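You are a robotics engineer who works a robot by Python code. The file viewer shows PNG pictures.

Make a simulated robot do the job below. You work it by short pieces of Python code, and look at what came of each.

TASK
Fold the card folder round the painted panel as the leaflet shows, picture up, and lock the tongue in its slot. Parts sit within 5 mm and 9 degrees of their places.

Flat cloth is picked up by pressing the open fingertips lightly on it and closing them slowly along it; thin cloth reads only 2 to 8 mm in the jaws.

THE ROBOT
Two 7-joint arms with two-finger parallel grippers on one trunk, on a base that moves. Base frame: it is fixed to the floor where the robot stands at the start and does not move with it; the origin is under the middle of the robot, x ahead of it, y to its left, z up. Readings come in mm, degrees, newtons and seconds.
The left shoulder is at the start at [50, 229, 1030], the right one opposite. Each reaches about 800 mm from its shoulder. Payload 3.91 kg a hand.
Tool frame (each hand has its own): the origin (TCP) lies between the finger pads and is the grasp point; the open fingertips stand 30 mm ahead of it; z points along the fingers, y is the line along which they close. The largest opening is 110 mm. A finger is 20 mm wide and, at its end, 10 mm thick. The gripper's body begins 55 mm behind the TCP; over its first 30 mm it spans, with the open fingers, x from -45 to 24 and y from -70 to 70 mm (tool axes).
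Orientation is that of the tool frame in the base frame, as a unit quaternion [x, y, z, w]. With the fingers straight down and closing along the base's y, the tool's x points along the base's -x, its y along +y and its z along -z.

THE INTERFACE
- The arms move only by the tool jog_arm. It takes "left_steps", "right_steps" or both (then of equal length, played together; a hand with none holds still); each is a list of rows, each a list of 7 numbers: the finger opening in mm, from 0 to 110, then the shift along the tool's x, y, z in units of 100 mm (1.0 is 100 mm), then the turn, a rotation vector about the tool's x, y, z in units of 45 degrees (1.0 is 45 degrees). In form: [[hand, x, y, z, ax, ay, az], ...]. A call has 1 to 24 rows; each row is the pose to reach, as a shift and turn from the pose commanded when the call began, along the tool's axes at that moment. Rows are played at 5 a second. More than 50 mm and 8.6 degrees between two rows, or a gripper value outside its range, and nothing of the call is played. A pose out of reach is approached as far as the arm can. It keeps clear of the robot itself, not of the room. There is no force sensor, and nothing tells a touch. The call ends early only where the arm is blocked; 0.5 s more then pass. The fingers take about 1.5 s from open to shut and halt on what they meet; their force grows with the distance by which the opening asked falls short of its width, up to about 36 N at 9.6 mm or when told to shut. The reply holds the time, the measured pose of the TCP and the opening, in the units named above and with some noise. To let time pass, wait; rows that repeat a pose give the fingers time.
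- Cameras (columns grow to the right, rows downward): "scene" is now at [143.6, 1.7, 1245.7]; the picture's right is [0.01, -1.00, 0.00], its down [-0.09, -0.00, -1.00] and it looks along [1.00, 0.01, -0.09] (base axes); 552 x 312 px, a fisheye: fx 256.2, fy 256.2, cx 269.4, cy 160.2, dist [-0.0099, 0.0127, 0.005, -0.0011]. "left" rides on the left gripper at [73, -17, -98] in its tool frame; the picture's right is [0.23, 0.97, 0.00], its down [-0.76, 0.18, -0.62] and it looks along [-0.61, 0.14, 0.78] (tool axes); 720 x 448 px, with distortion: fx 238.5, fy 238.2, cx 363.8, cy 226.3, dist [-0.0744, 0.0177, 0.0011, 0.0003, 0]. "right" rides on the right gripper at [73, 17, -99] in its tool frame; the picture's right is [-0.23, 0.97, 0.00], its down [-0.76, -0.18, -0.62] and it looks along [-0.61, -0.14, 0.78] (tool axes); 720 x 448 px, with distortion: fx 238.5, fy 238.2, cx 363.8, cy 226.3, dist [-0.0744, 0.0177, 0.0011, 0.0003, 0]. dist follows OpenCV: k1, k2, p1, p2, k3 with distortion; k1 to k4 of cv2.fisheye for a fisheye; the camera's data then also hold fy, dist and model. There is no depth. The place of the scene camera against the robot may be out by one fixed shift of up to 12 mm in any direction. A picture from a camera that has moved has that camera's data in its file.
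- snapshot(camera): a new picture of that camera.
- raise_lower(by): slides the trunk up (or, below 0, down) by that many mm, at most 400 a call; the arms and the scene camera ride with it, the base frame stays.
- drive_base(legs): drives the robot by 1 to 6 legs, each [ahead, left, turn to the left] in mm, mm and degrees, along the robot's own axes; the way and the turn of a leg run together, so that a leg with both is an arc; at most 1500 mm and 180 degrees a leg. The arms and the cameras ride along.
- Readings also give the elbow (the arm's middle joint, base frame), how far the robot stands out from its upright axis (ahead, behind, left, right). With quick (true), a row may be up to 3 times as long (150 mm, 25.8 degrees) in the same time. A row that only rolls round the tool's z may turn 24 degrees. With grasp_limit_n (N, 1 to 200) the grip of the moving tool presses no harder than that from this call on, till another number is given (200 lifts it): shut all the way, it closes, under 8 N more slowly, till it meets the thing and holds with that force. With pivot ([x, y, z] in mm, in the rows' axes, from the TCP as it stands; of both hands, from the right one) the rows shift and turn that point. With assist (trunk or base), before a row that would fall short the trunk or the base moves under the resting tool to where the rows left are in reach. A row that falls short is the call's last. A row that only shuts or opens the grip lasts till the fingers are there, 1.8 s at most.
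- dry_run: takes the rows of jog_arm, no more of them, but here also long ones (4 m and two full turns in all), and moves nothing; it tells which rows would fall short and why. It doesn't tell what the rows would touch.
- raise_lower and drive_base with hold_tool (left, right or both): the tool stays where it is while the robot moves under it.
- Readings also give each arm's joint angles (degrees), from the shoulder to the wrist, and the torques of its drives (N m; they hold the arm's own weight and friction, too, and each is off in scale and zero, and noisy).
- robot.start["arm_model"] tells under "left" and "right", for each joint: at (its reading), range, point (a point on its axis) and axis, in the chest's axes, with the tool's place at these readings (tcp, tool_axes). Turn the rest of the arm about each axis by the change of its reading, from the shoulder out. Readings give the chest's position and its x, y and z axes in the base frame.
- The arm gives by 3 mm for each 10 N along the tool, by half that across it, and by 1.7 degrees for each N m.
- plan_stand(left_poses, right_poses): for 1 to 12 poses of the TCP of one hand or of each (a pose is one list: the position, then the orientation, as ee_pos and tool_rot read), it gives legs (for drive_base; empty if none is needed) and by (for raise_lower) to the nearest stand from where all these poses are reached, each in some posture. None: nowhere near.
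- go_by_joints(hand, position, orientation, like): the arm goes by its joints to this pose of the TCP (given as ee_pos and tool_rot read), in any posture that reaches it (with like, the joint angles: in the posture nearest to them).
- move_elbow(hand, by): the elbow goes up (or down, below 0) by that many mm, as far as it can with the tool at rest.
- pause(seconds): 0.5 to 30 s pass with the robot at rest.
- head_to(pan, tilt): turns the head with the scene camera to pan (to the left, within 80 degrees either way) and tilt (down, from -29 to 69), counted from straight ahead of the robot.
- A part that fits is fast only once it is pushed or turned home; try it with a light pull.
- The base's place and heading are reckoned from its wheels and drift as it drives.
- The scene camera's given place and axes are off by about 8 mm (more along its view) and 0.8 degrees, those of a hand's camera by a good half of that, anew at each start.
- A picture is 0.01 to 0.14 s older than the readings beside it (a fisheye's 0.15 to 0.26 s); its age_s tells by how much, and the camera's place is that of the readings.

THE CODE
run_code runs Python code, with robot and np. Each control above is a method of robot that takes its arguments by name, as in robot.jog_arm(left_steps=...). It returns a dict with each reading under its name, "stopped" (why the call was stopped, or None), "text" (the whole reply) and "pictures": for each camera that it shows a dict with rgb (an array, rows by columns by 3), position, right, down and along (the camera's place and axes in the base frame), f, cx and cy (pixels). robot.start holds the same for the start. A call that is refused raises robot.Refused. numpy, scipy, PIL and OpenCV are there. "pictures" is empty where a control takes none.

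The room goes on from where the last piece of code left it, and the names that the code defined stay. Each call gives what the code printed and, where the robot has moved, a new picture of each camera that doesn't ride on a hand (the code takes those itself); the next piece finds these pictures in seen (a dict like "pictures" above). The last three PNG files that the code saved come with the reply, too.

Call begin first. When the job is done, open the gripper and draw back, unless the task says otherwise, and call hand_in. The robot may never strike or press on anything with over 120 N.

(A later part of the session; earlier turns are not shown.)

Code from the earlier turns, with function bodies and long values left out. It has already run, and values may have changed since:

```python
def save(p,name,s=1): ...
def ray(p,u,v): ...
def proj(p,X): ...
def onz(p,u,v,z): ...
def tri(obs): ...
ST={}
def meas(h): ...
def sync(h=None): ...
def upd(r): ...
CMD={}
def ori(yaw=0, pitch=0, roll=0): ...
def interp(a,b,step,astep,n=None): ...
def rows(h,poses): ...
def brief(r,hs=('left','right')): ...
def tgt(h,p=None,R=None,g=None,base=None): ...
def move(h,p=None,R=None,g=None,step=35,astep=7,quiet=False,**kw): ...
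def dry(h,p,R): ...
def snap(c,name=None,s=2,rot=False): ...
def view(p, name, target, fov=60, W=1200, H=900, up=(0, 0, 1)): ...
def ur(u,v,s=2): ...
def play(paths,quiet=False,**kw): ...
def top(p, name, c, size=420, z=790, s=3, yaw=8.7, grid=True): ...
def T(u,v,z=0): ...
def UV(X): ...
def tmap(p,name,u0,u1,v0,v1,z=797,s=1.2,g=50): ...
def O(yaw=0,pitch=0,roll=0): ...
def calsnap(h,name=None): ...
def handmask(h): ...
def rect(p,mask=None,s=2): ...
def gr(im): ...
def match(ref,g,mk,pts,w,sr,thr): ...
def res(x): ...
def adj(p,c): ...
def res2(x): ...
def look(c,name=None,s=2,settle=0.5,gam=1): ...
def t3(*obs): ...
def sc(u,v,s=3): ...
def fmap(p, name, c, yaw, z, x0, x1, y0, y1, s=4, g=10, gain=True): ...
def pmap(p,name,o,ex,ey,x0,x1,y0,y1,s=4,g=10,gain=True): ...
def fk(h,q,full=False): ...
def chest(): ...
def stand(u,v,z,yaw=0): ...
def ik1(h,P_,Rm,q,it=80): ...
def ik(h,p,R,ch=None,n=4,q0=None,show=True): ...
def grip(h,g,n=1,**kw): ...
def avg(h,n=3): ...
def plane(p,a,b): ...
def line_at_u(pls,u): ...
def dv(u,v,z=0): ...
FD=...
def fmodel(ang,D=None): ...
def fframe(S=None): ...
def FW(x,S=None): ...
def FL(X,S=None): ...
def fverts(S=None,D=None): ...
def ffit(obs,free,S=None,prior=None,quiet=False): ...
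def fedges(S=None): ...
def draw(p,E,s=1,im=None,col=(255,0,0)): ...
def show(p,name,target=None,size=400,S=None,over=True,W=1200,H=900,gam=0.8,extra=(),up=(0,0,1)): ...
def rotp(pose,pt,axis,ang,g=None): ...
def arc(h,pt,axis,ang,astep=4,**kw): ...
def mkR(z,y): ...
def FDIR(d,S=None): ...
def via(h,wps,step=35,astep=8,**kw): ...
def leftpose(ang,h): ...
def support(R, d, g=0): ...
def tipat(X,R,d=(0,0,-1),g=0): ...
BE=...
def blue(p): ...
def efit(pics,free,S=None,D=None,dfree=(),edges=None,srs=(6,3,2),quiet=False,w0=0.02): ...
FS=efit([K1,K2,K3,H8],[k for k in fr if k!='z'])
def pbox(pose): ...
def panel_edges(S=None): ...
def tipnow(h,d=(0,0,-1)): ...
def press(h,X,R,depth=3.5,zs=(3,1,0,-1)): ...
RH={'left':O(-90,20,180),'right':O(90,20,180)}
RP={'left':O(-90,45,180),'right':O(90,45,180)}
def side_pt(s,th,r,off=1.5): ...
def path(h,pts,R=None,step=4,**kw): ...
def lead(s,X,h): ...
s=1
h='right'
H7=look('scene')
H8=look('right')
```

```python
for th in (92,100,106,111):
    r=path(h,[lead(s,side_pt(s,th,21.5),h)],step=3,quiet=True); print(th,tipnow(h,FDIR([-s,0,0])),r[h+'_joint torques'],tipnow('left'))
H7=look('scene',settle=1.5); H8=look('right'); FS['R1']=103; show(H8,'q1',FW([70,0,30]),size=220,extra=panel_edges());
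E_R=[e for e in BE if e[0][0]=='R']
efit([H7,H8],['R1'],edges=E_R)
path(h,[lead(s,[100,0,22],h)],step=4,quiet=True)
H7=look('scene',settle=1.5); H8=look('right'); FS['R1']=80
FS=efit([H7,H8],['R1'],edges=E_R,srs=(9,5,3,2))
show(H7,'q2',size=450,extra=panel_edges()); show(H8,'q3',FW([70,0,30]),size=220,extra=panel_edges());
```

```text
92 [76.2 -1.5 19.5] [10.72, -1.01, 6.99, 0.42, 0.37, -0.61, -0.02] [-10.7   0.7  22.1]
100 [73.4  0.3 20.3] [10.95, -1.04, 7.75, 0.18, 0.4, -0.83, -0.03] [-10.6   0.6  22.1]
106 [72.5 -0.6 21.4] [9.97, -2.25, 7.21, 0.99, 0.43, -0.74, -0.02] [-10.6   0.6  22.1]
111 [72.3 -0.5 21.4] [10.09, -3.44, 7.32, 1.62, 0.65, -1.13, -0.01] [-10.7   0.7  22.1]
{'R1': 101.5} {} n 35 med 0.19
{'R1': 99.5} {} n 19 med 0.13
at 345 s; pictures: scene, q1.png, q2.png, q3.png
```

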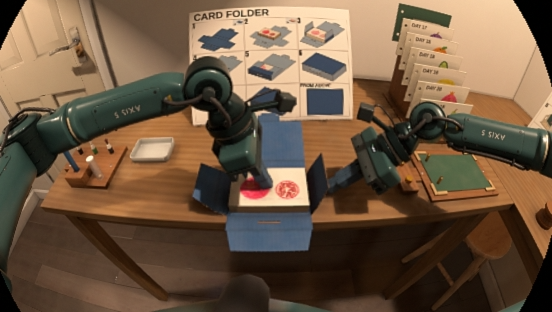

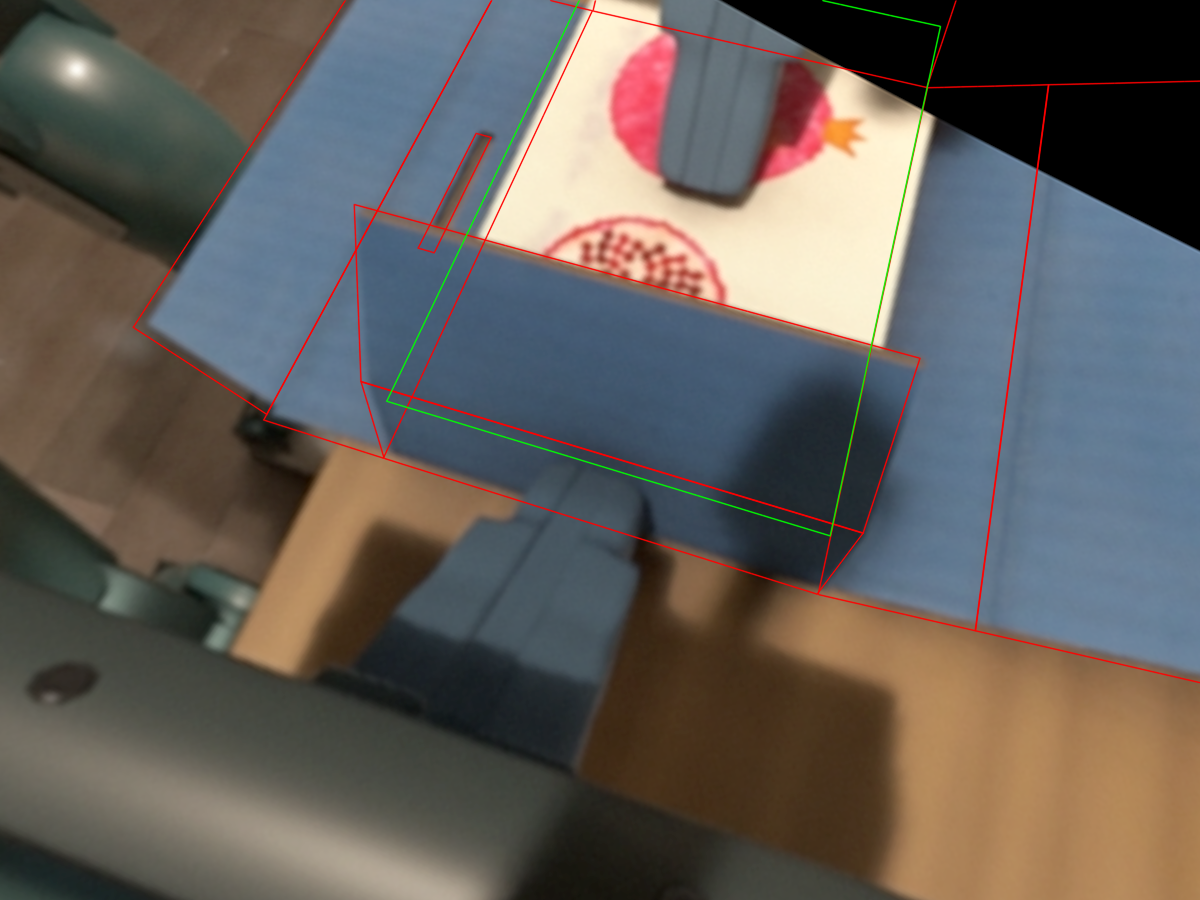

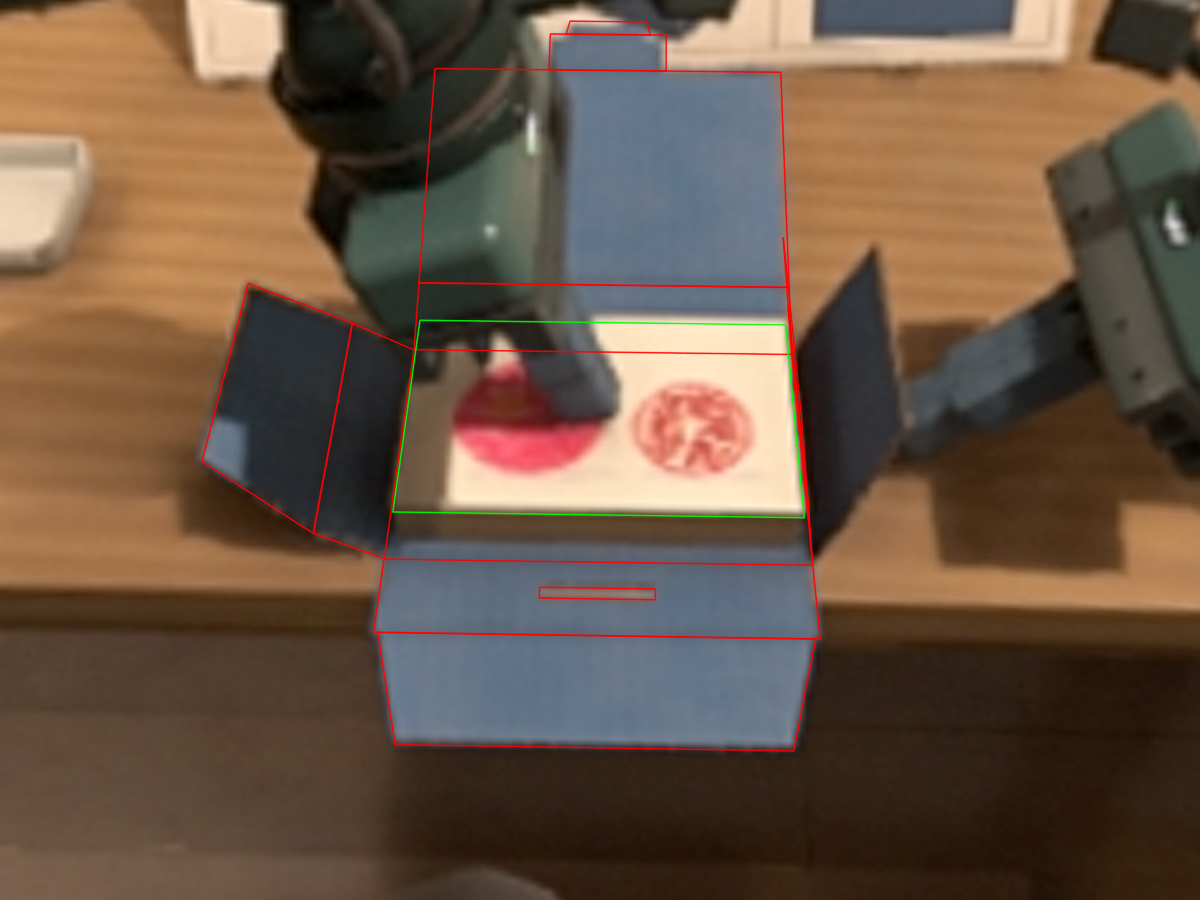

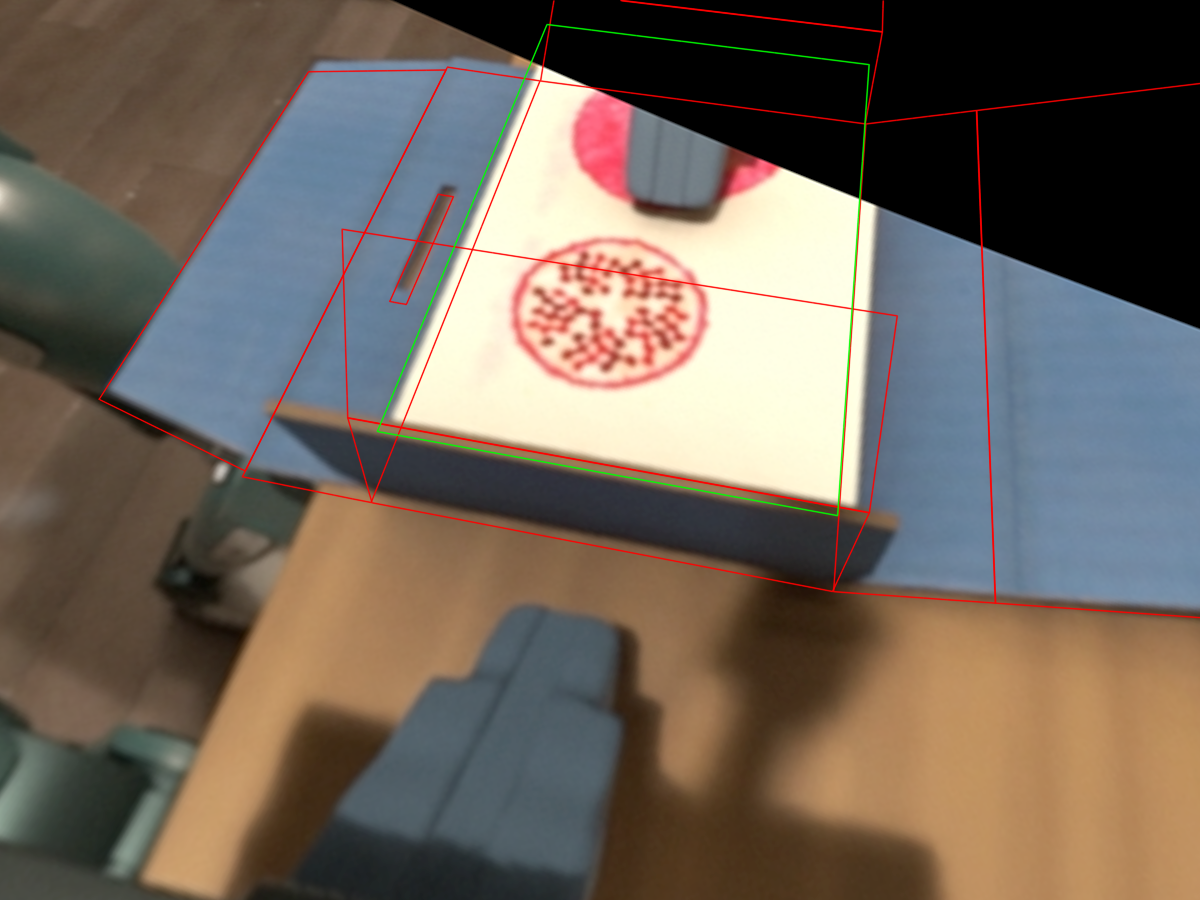

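```python
FS['R1']=73
move('left',tipat(FW([-12,0,100]),RH['left']),step=12,quiet=True)
move('left',tipat(FW([-165,0,85]),RP['left']),RP['left'],quiet=True)
path('right',[lead(1,[130,0,30],'right'),lead(1,[130,0,100],'right')],step=20,quiet=True)
move('right',tipat(FW([12,0,95]),RH['right']),RH['right'],quiet=True)
move('right',tipat(FW([12,0,30]),RH['right']),step=15,quiet=True)
press('right',[12,0,22],RH['right'])
move('left',tipat(FW([-160,0,30]),RP['left']),step=15,quiet=True)
move('left',tipat(FW([-158,0,4]),RP['left']),step=8)
H7=look('scene'); H8=look('left'); show(H7,'q2',size=500,extra=panel_edges()); show(H8,'q1',FW([-110,0,10]),size=220,extra=panel_edges());
```

```text
3 [11.8 -1.9 25.1] [11.66, -0.12, 6.77, -1.46, 0.0, -0.48, -0.02]
   1 [11.1 -1.1 22.6] [11.39, 0.02, 6.79, -1.31, 0.02, -0.42, -0.05]
   0 [11.1 -1.5 22.3] [10.63, 0.98, 6.04, -1.03, 0.0, -0.26, -0.12]
   -1 [11.2 -1.5 22.3] [9.77, 0.01, 5.33, -1.19, -0.13, -0.28, -0.02]
   -3.5 [11.2 -1.4 22.1] [7.76, -1.16, 3.13, -0.86, -0.24, 0.03, -0.04]
left pos [643.9 246.4 833.2] err [-0.5  0.4 -0.2] rot err [-0.  -0.1  0. ] w 0.1 q [64.4, 63.5, -71.9, 109.8, -66.6, 59.4, -55.6]
at 359 s; pictures: scene, q2.png, q1.png
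```

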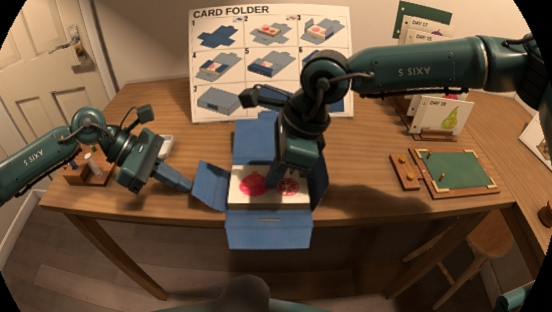

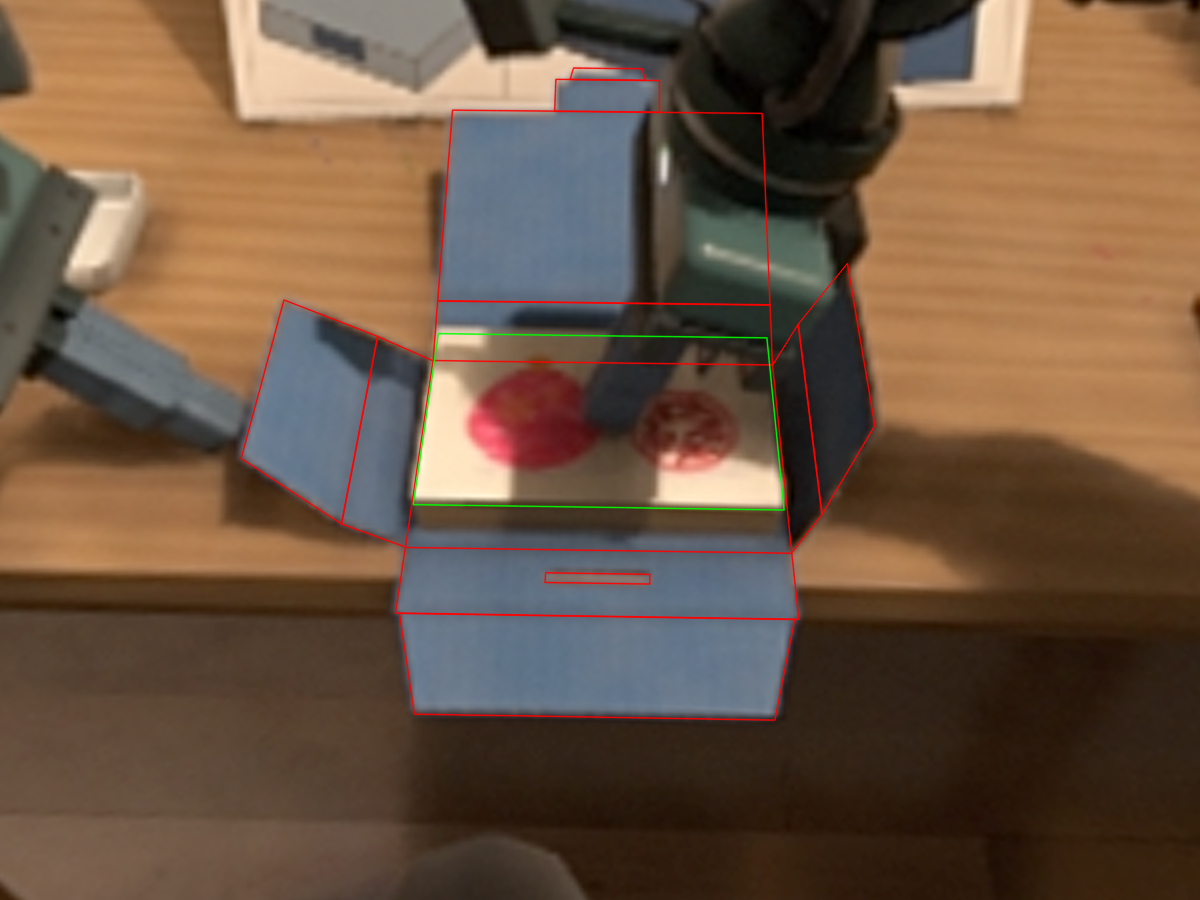

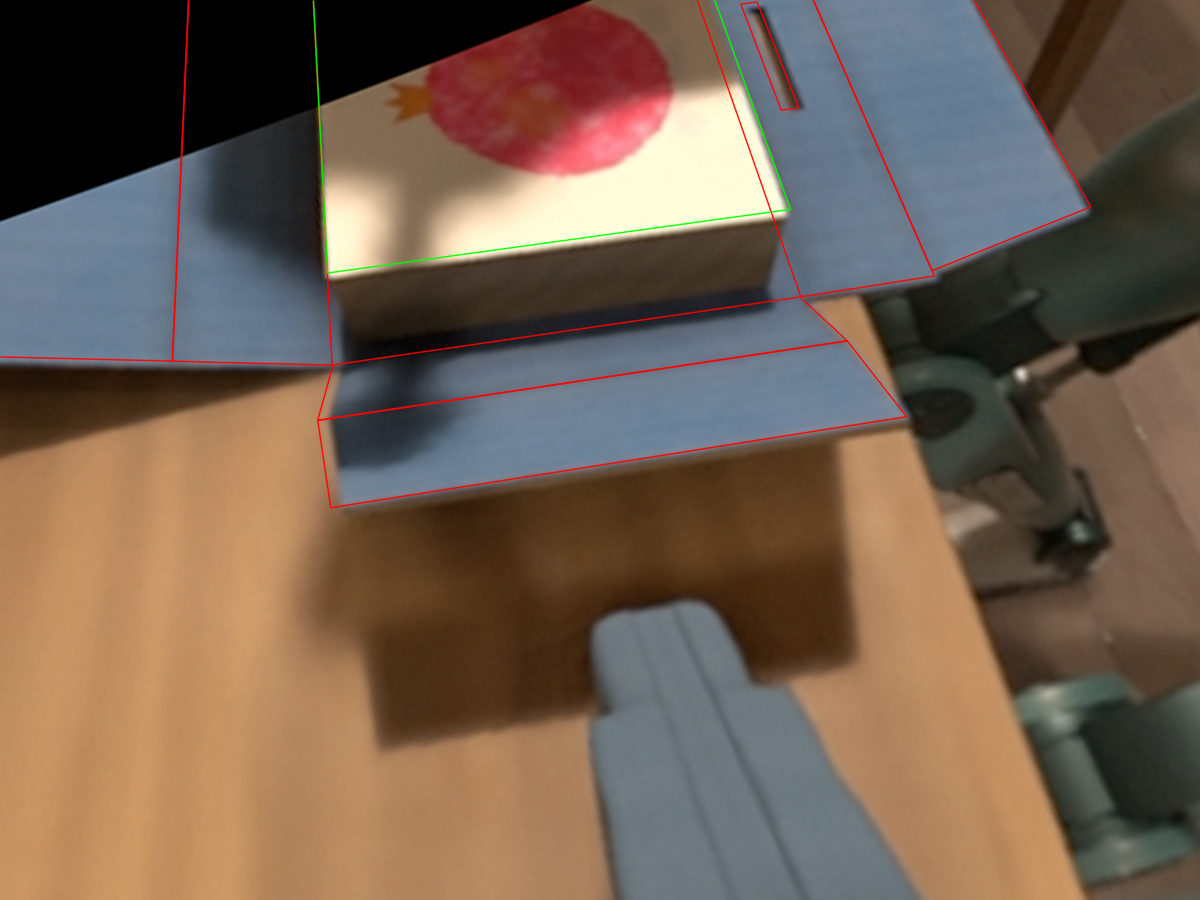

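```python
def on_leaf(R,H,d,n,rc,off=1.5):
    # TCP such that the fingertips touch the outer face of a leaf (hinge H, direction d, inward normal n; folder frame), tip centre at rc along it
    nw=FDIR(n); cen=R.apply([0,0,30.]); k=(support(R,nw)-cen)@nw
    return FW(np.array(H)+np.array(d)*rc-np.array(n)*(k+off))-cen
def side_flap(s,h,th,ph,rc,off=1.5):
    H=side_pt(s,th,FD['sw'],0); t=np.radians(ph)
    return on_leaf(RP[h],H,[s*np.cos(t),0,np.sin(t)],[-s*np.sin(t),0,np.cos(t)],rc,off)
s=-1;h='left'
path(h,[lead(s,[-116,0,18],h)],step=8,quiet=True)
path(h,[lead(s,side_pt(s,th,r),h) for th,r in [(35,42),(45,38),(55,30),(60,25),(70,23),(80,22.5),(92,21.5),(100,21.5),(106,21.5),(110,21.5)]],step=3.5)
print(tipnow(h,FDIR([-s,0,0])),ST['r'][h+'_joint torques'])
H7=look('scene',settle=2); FS['L1']=102; show(H7,'q1',size=400,extra=panel_edges())
path(h,[lead(s,[-100,0,22],h),lead(s,[-104,0,56],h)],step=6,quiet=True)
H7=look('scene'); FS['L1']=73; show(H7,'q2',size=400,extra=panel_edges())
path(h,[side_flap(s,h,th,ph,rc) for th,ph,rc in [(80,88,27),(90,100,27),(100,112,27),(102,125,27),(102,138,29),(102,150,32),(102,162,34),(102,174,35)]],step=3.5)
H7=look('scene'); FS.update(L1=102,L2=72); show(H7,'q3',size=400,extra=panel_edges());
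```

```text
left pos [655.5 174.5 836.7] err [-0.3  2.1  0.7] rot err [ 0.3 -0.2  0.2] w 0.1 q [66.9, 53.4, -74.0, 111.4, -75.6, 56.2, -42.2]
[-71.5   0.2  21.3] [10.17, -3.08, 5.02, 0.95, 0.82, -1.34, -0.16]
left pos [661.8 132.4 859. ] err [-0.1 -0.1 -1.1] rot err [ 0.2 -0.   0.1] w 0.1 q [71.6, 47.1, -75.6, 111.6, -78.3, 55.9, -33.5]
at 376 s; pictures: scene, q1.png, q2.png, q3.png
```

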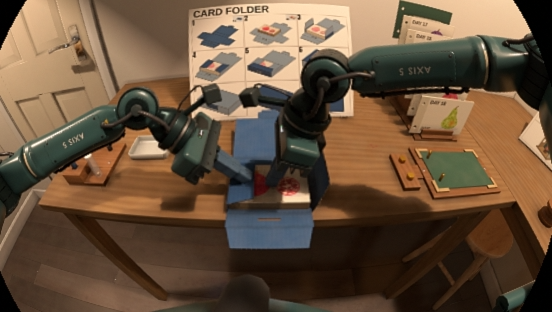

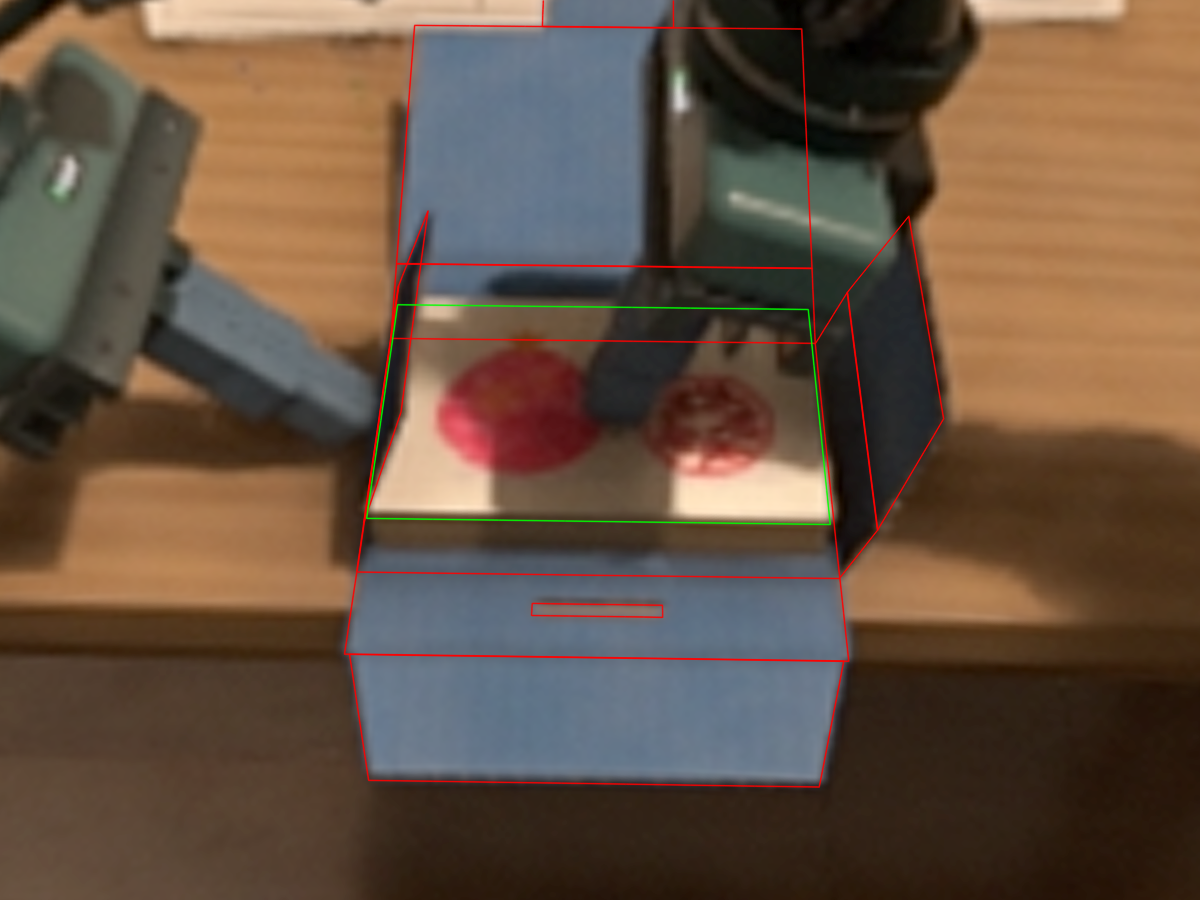

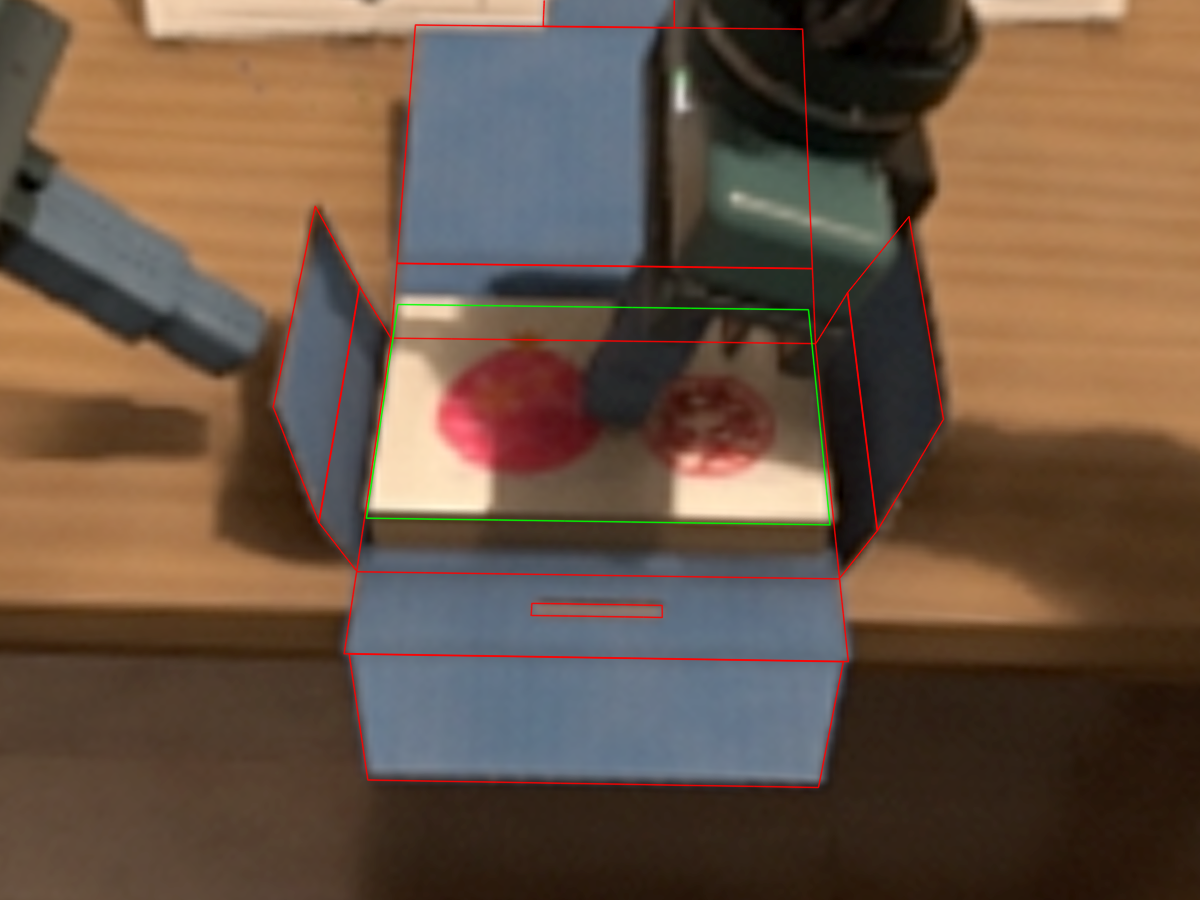

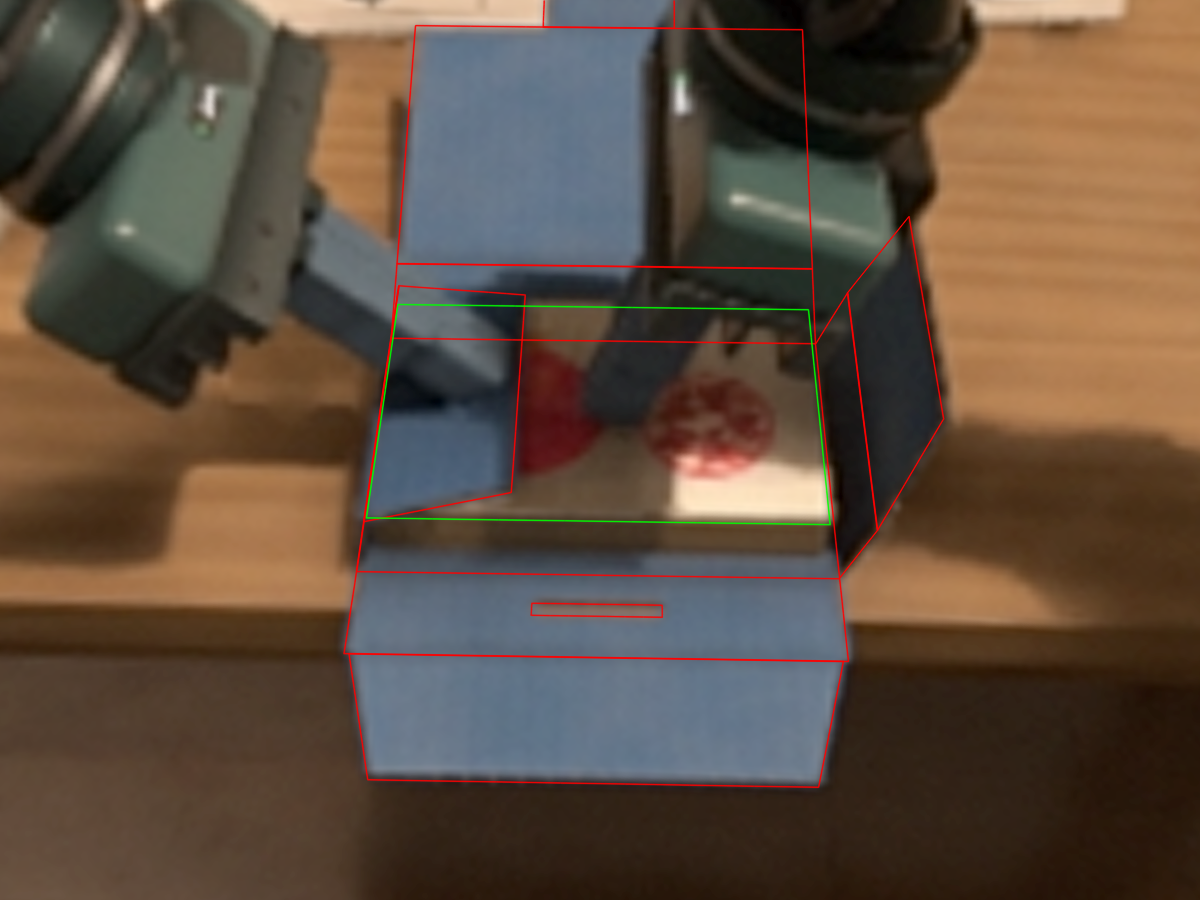

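```python
r=path(h,[side_flap(s,h,102,181,35),side_flap(s,h,100,186,35,0.5)],step=2.5); print(tipnow(h),r[h+'_joint torques'])
r=path(h,[side_flap(s,h,92,186.5,35,0.5),side_flap(s,h,81,186.5,35,0.5)],step=2); print(tipnow(h),r[h+'_joint torques'])
H7=look('scene',settle=2); H8=look('left'); FS.update(L1=82,L2=104); show(H7,'q1',size=300,extra=panel_edges())
path(h,[side_flap(s,h,86,175,35),side_flap(s,h,80,155,33),side_flap(s,h,73,135,30)],step=4,quiet=True)
move('left',CMD['left'][0]+FDIR([-50,0,40]),step=15,quiet=True)
H7=look('scene',settle=1); FS.update(L1=73,L2=75); q2=show(H7,'q2',size=300,extra=panel_edges())
H8=look('left'); q3=show(H8,'q3',FW([-60,0,30]),size=220,extra=panel_edges());
```

```text
left pos [662.4 132.5 855.3] err [0.4 0.7 1.7] rot err [-0.  -0.3  0.4] w 0.1 q [71.0, 46.8, -75.8, 111.4, -78.8, 55.3, -33.9]
[-43.    0.7  25.9] [9.31, 0.43, 4.3, -1.07, 0.19, -0.26, -0.22]
left pos [661.7 140.4 854.9] err [ 1.  -0.2  1.5] rot err [-0.2 -0.2  0.2] w 0.1 q [70.5, 48.4, -75.3, 111.6, -77.7, 55.6, -35.4]
[-50.9   1.1  25.5] [9.3, 1.33, 4.12, -0.77, 0.11, -0.06, -0.21]
at 386 s; pictures: scene, q1.png, q2.png, q3.png
```

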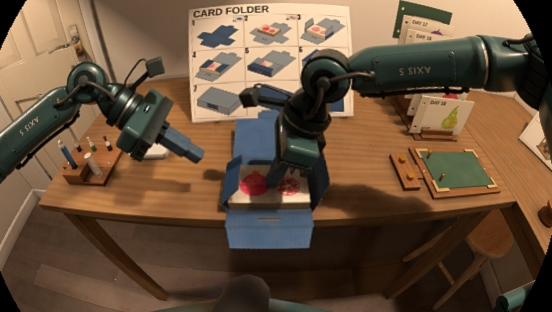

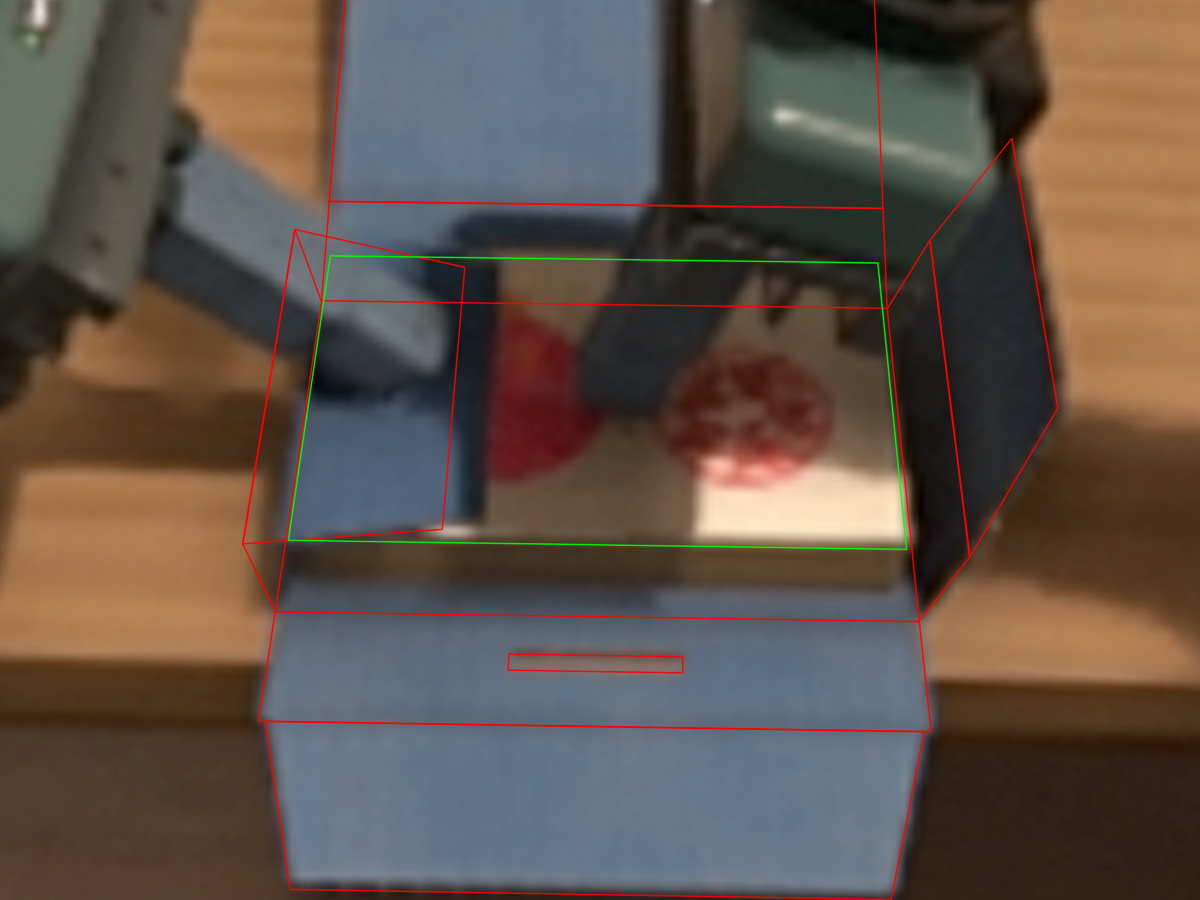

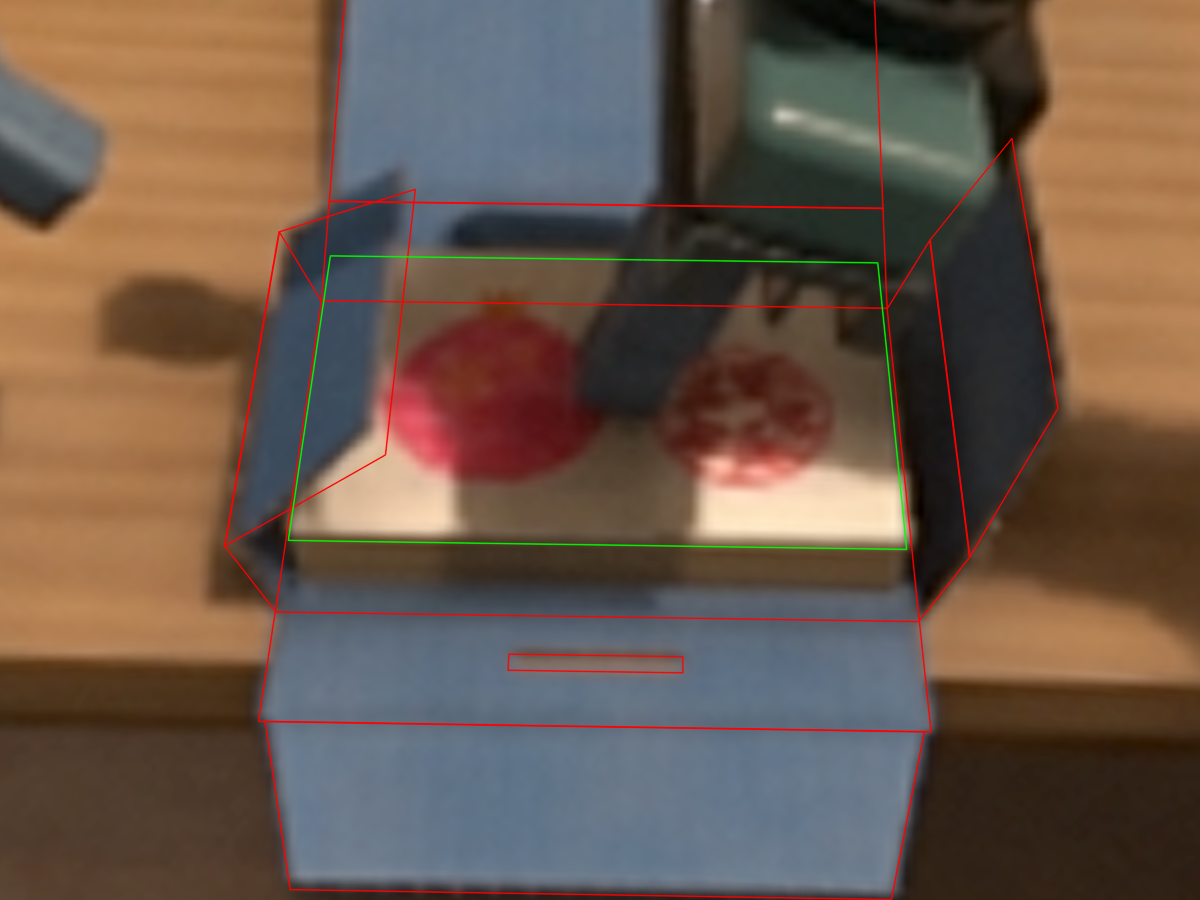

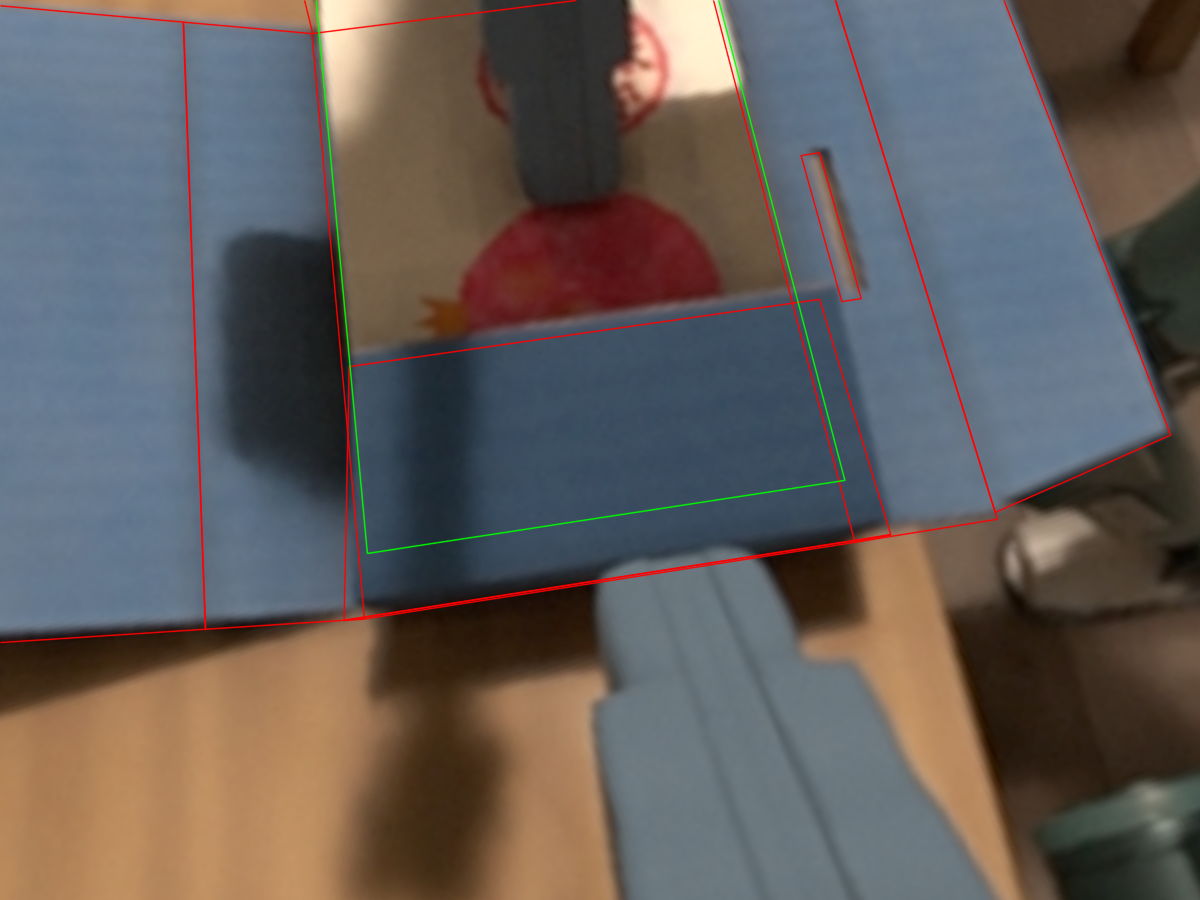

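```python
FS.update(L1=76,L2=59)
RH2={'right':O(90,12,270),'left':O(-90,12,90)}
RP={'left':O(-90,55,180),'right':O(90,55,180)}
move('right',tipat(FW([12,0,80]),RH['right']),step=12,quiet=True)
move('right',tipat(FW([0,0,80]),RH2['right']),RH2['right'],astep=8,quiet=True)
move('right',tipat(FW([-12,0,40]),RH2['right']),step=12,quiet=True)
move('right',tipat(FW([-22,0,28]),RH2['right']),step=6,quiet=True)
press('right',[-22,0,22],RH2['right'],zs=(2,0))
move('left',side_flap(s,h,76,115,24),RP['left'],step=10,quiet=True)
path(h,[side_flap(s,h,th,ph,rc) for th,ph,rc in [(82,135,24),(88,148,26),(84,158,27),(78,168,28)]],step=3,quiet=True)
H7=look('scene'); H8=look('left'); FS.update(L1=78,L2=90); show(H7,'q1',size=300,extra=panel_edges()); show(H8,'q3',FW([-50,0,30]),size=200,extra=panel_edges());
print(tipnow('right'),tipnow('left'))
```

```text
2 [-22.1  -0.1  24.1] [11.03, 1.9, 5.17, -2.18, -0.05, -0.31, -0.02]
   0 [-23.   -1.2  22.8] [10.27, 1.29, 4.25, -2.25, -0.18, -0.42, -0.01]
   -3.5 [-23.   -1.2  22.7] [7.78, 0.18, 2.63, -1.64, -0.33, -0.42, -0.04]
[-22.9  -1.2  22.7] [-61.5  -0.4  33.6]
at 399 s; pictures: scene, q1.png, q3.png
```

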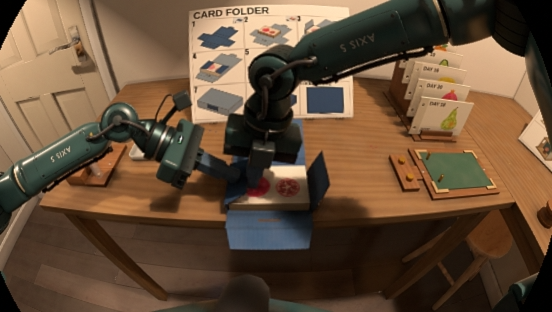

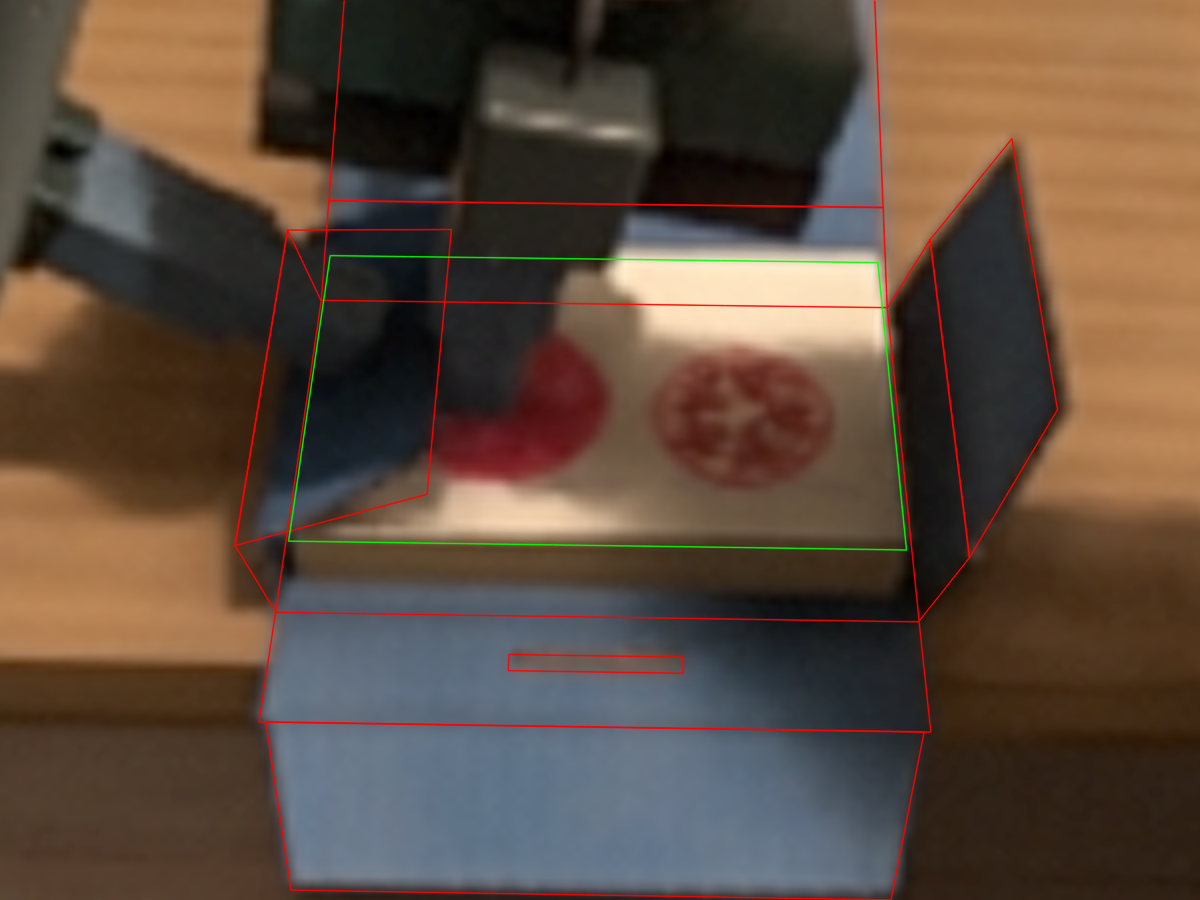

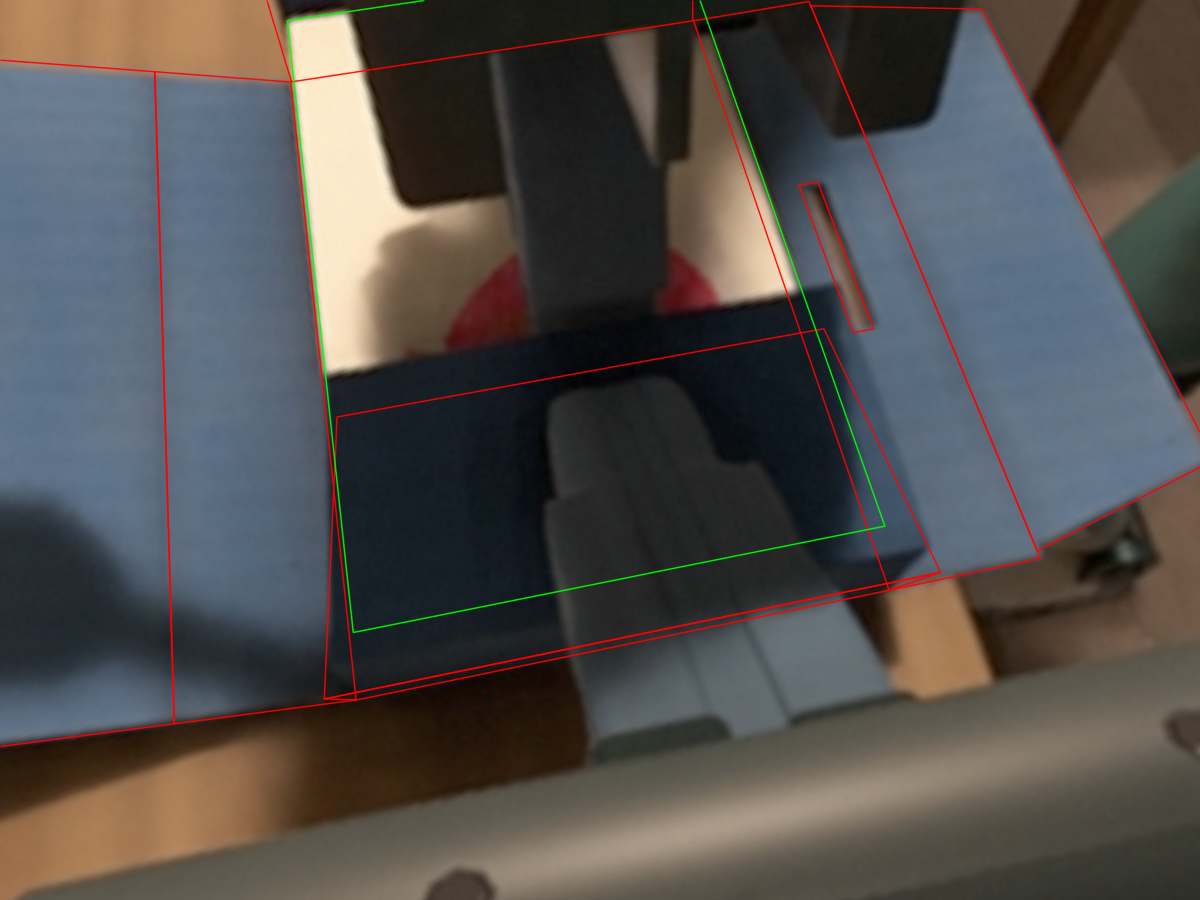

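```python
for x,z in [(-58,33),(-57,30.5),(-57,28)]:
    r=move('left',tipat(FW([x,0,z]),RP['left']),step=2,quiet=True); print(tipnow('left'),r['left_joint torques'],tipnow('right'))
H7=look('scene'); H8=look('left'); FS.update(L1=74,L2=100); show(H7,'q1',size=300,extra=panel_edges()); show(H8,'q3',FW([-50,0,30]),size=200,extra=panel_edges());
```

```text
[-60.7  -0.1  33.8] [9.72, -1.36, 4.27, -0.18, 0.06, -1.08, -0.16] [-23.   -1.2  22.7]
[-60.2  -0.1  34.9] [7.1, -1.05, 2.85, -0.86, -0.38, -0.79, -0.25] [-22.9  -1.2  22.7]
[-59.9  -0.1  34.8] [5.43, -0.91, 1.76, -1.52, -0.79, -0.49, -0.24] [-22.9  -1.2  22.7]
at 402 s; pictures: scene, q1.png, q3.png
```

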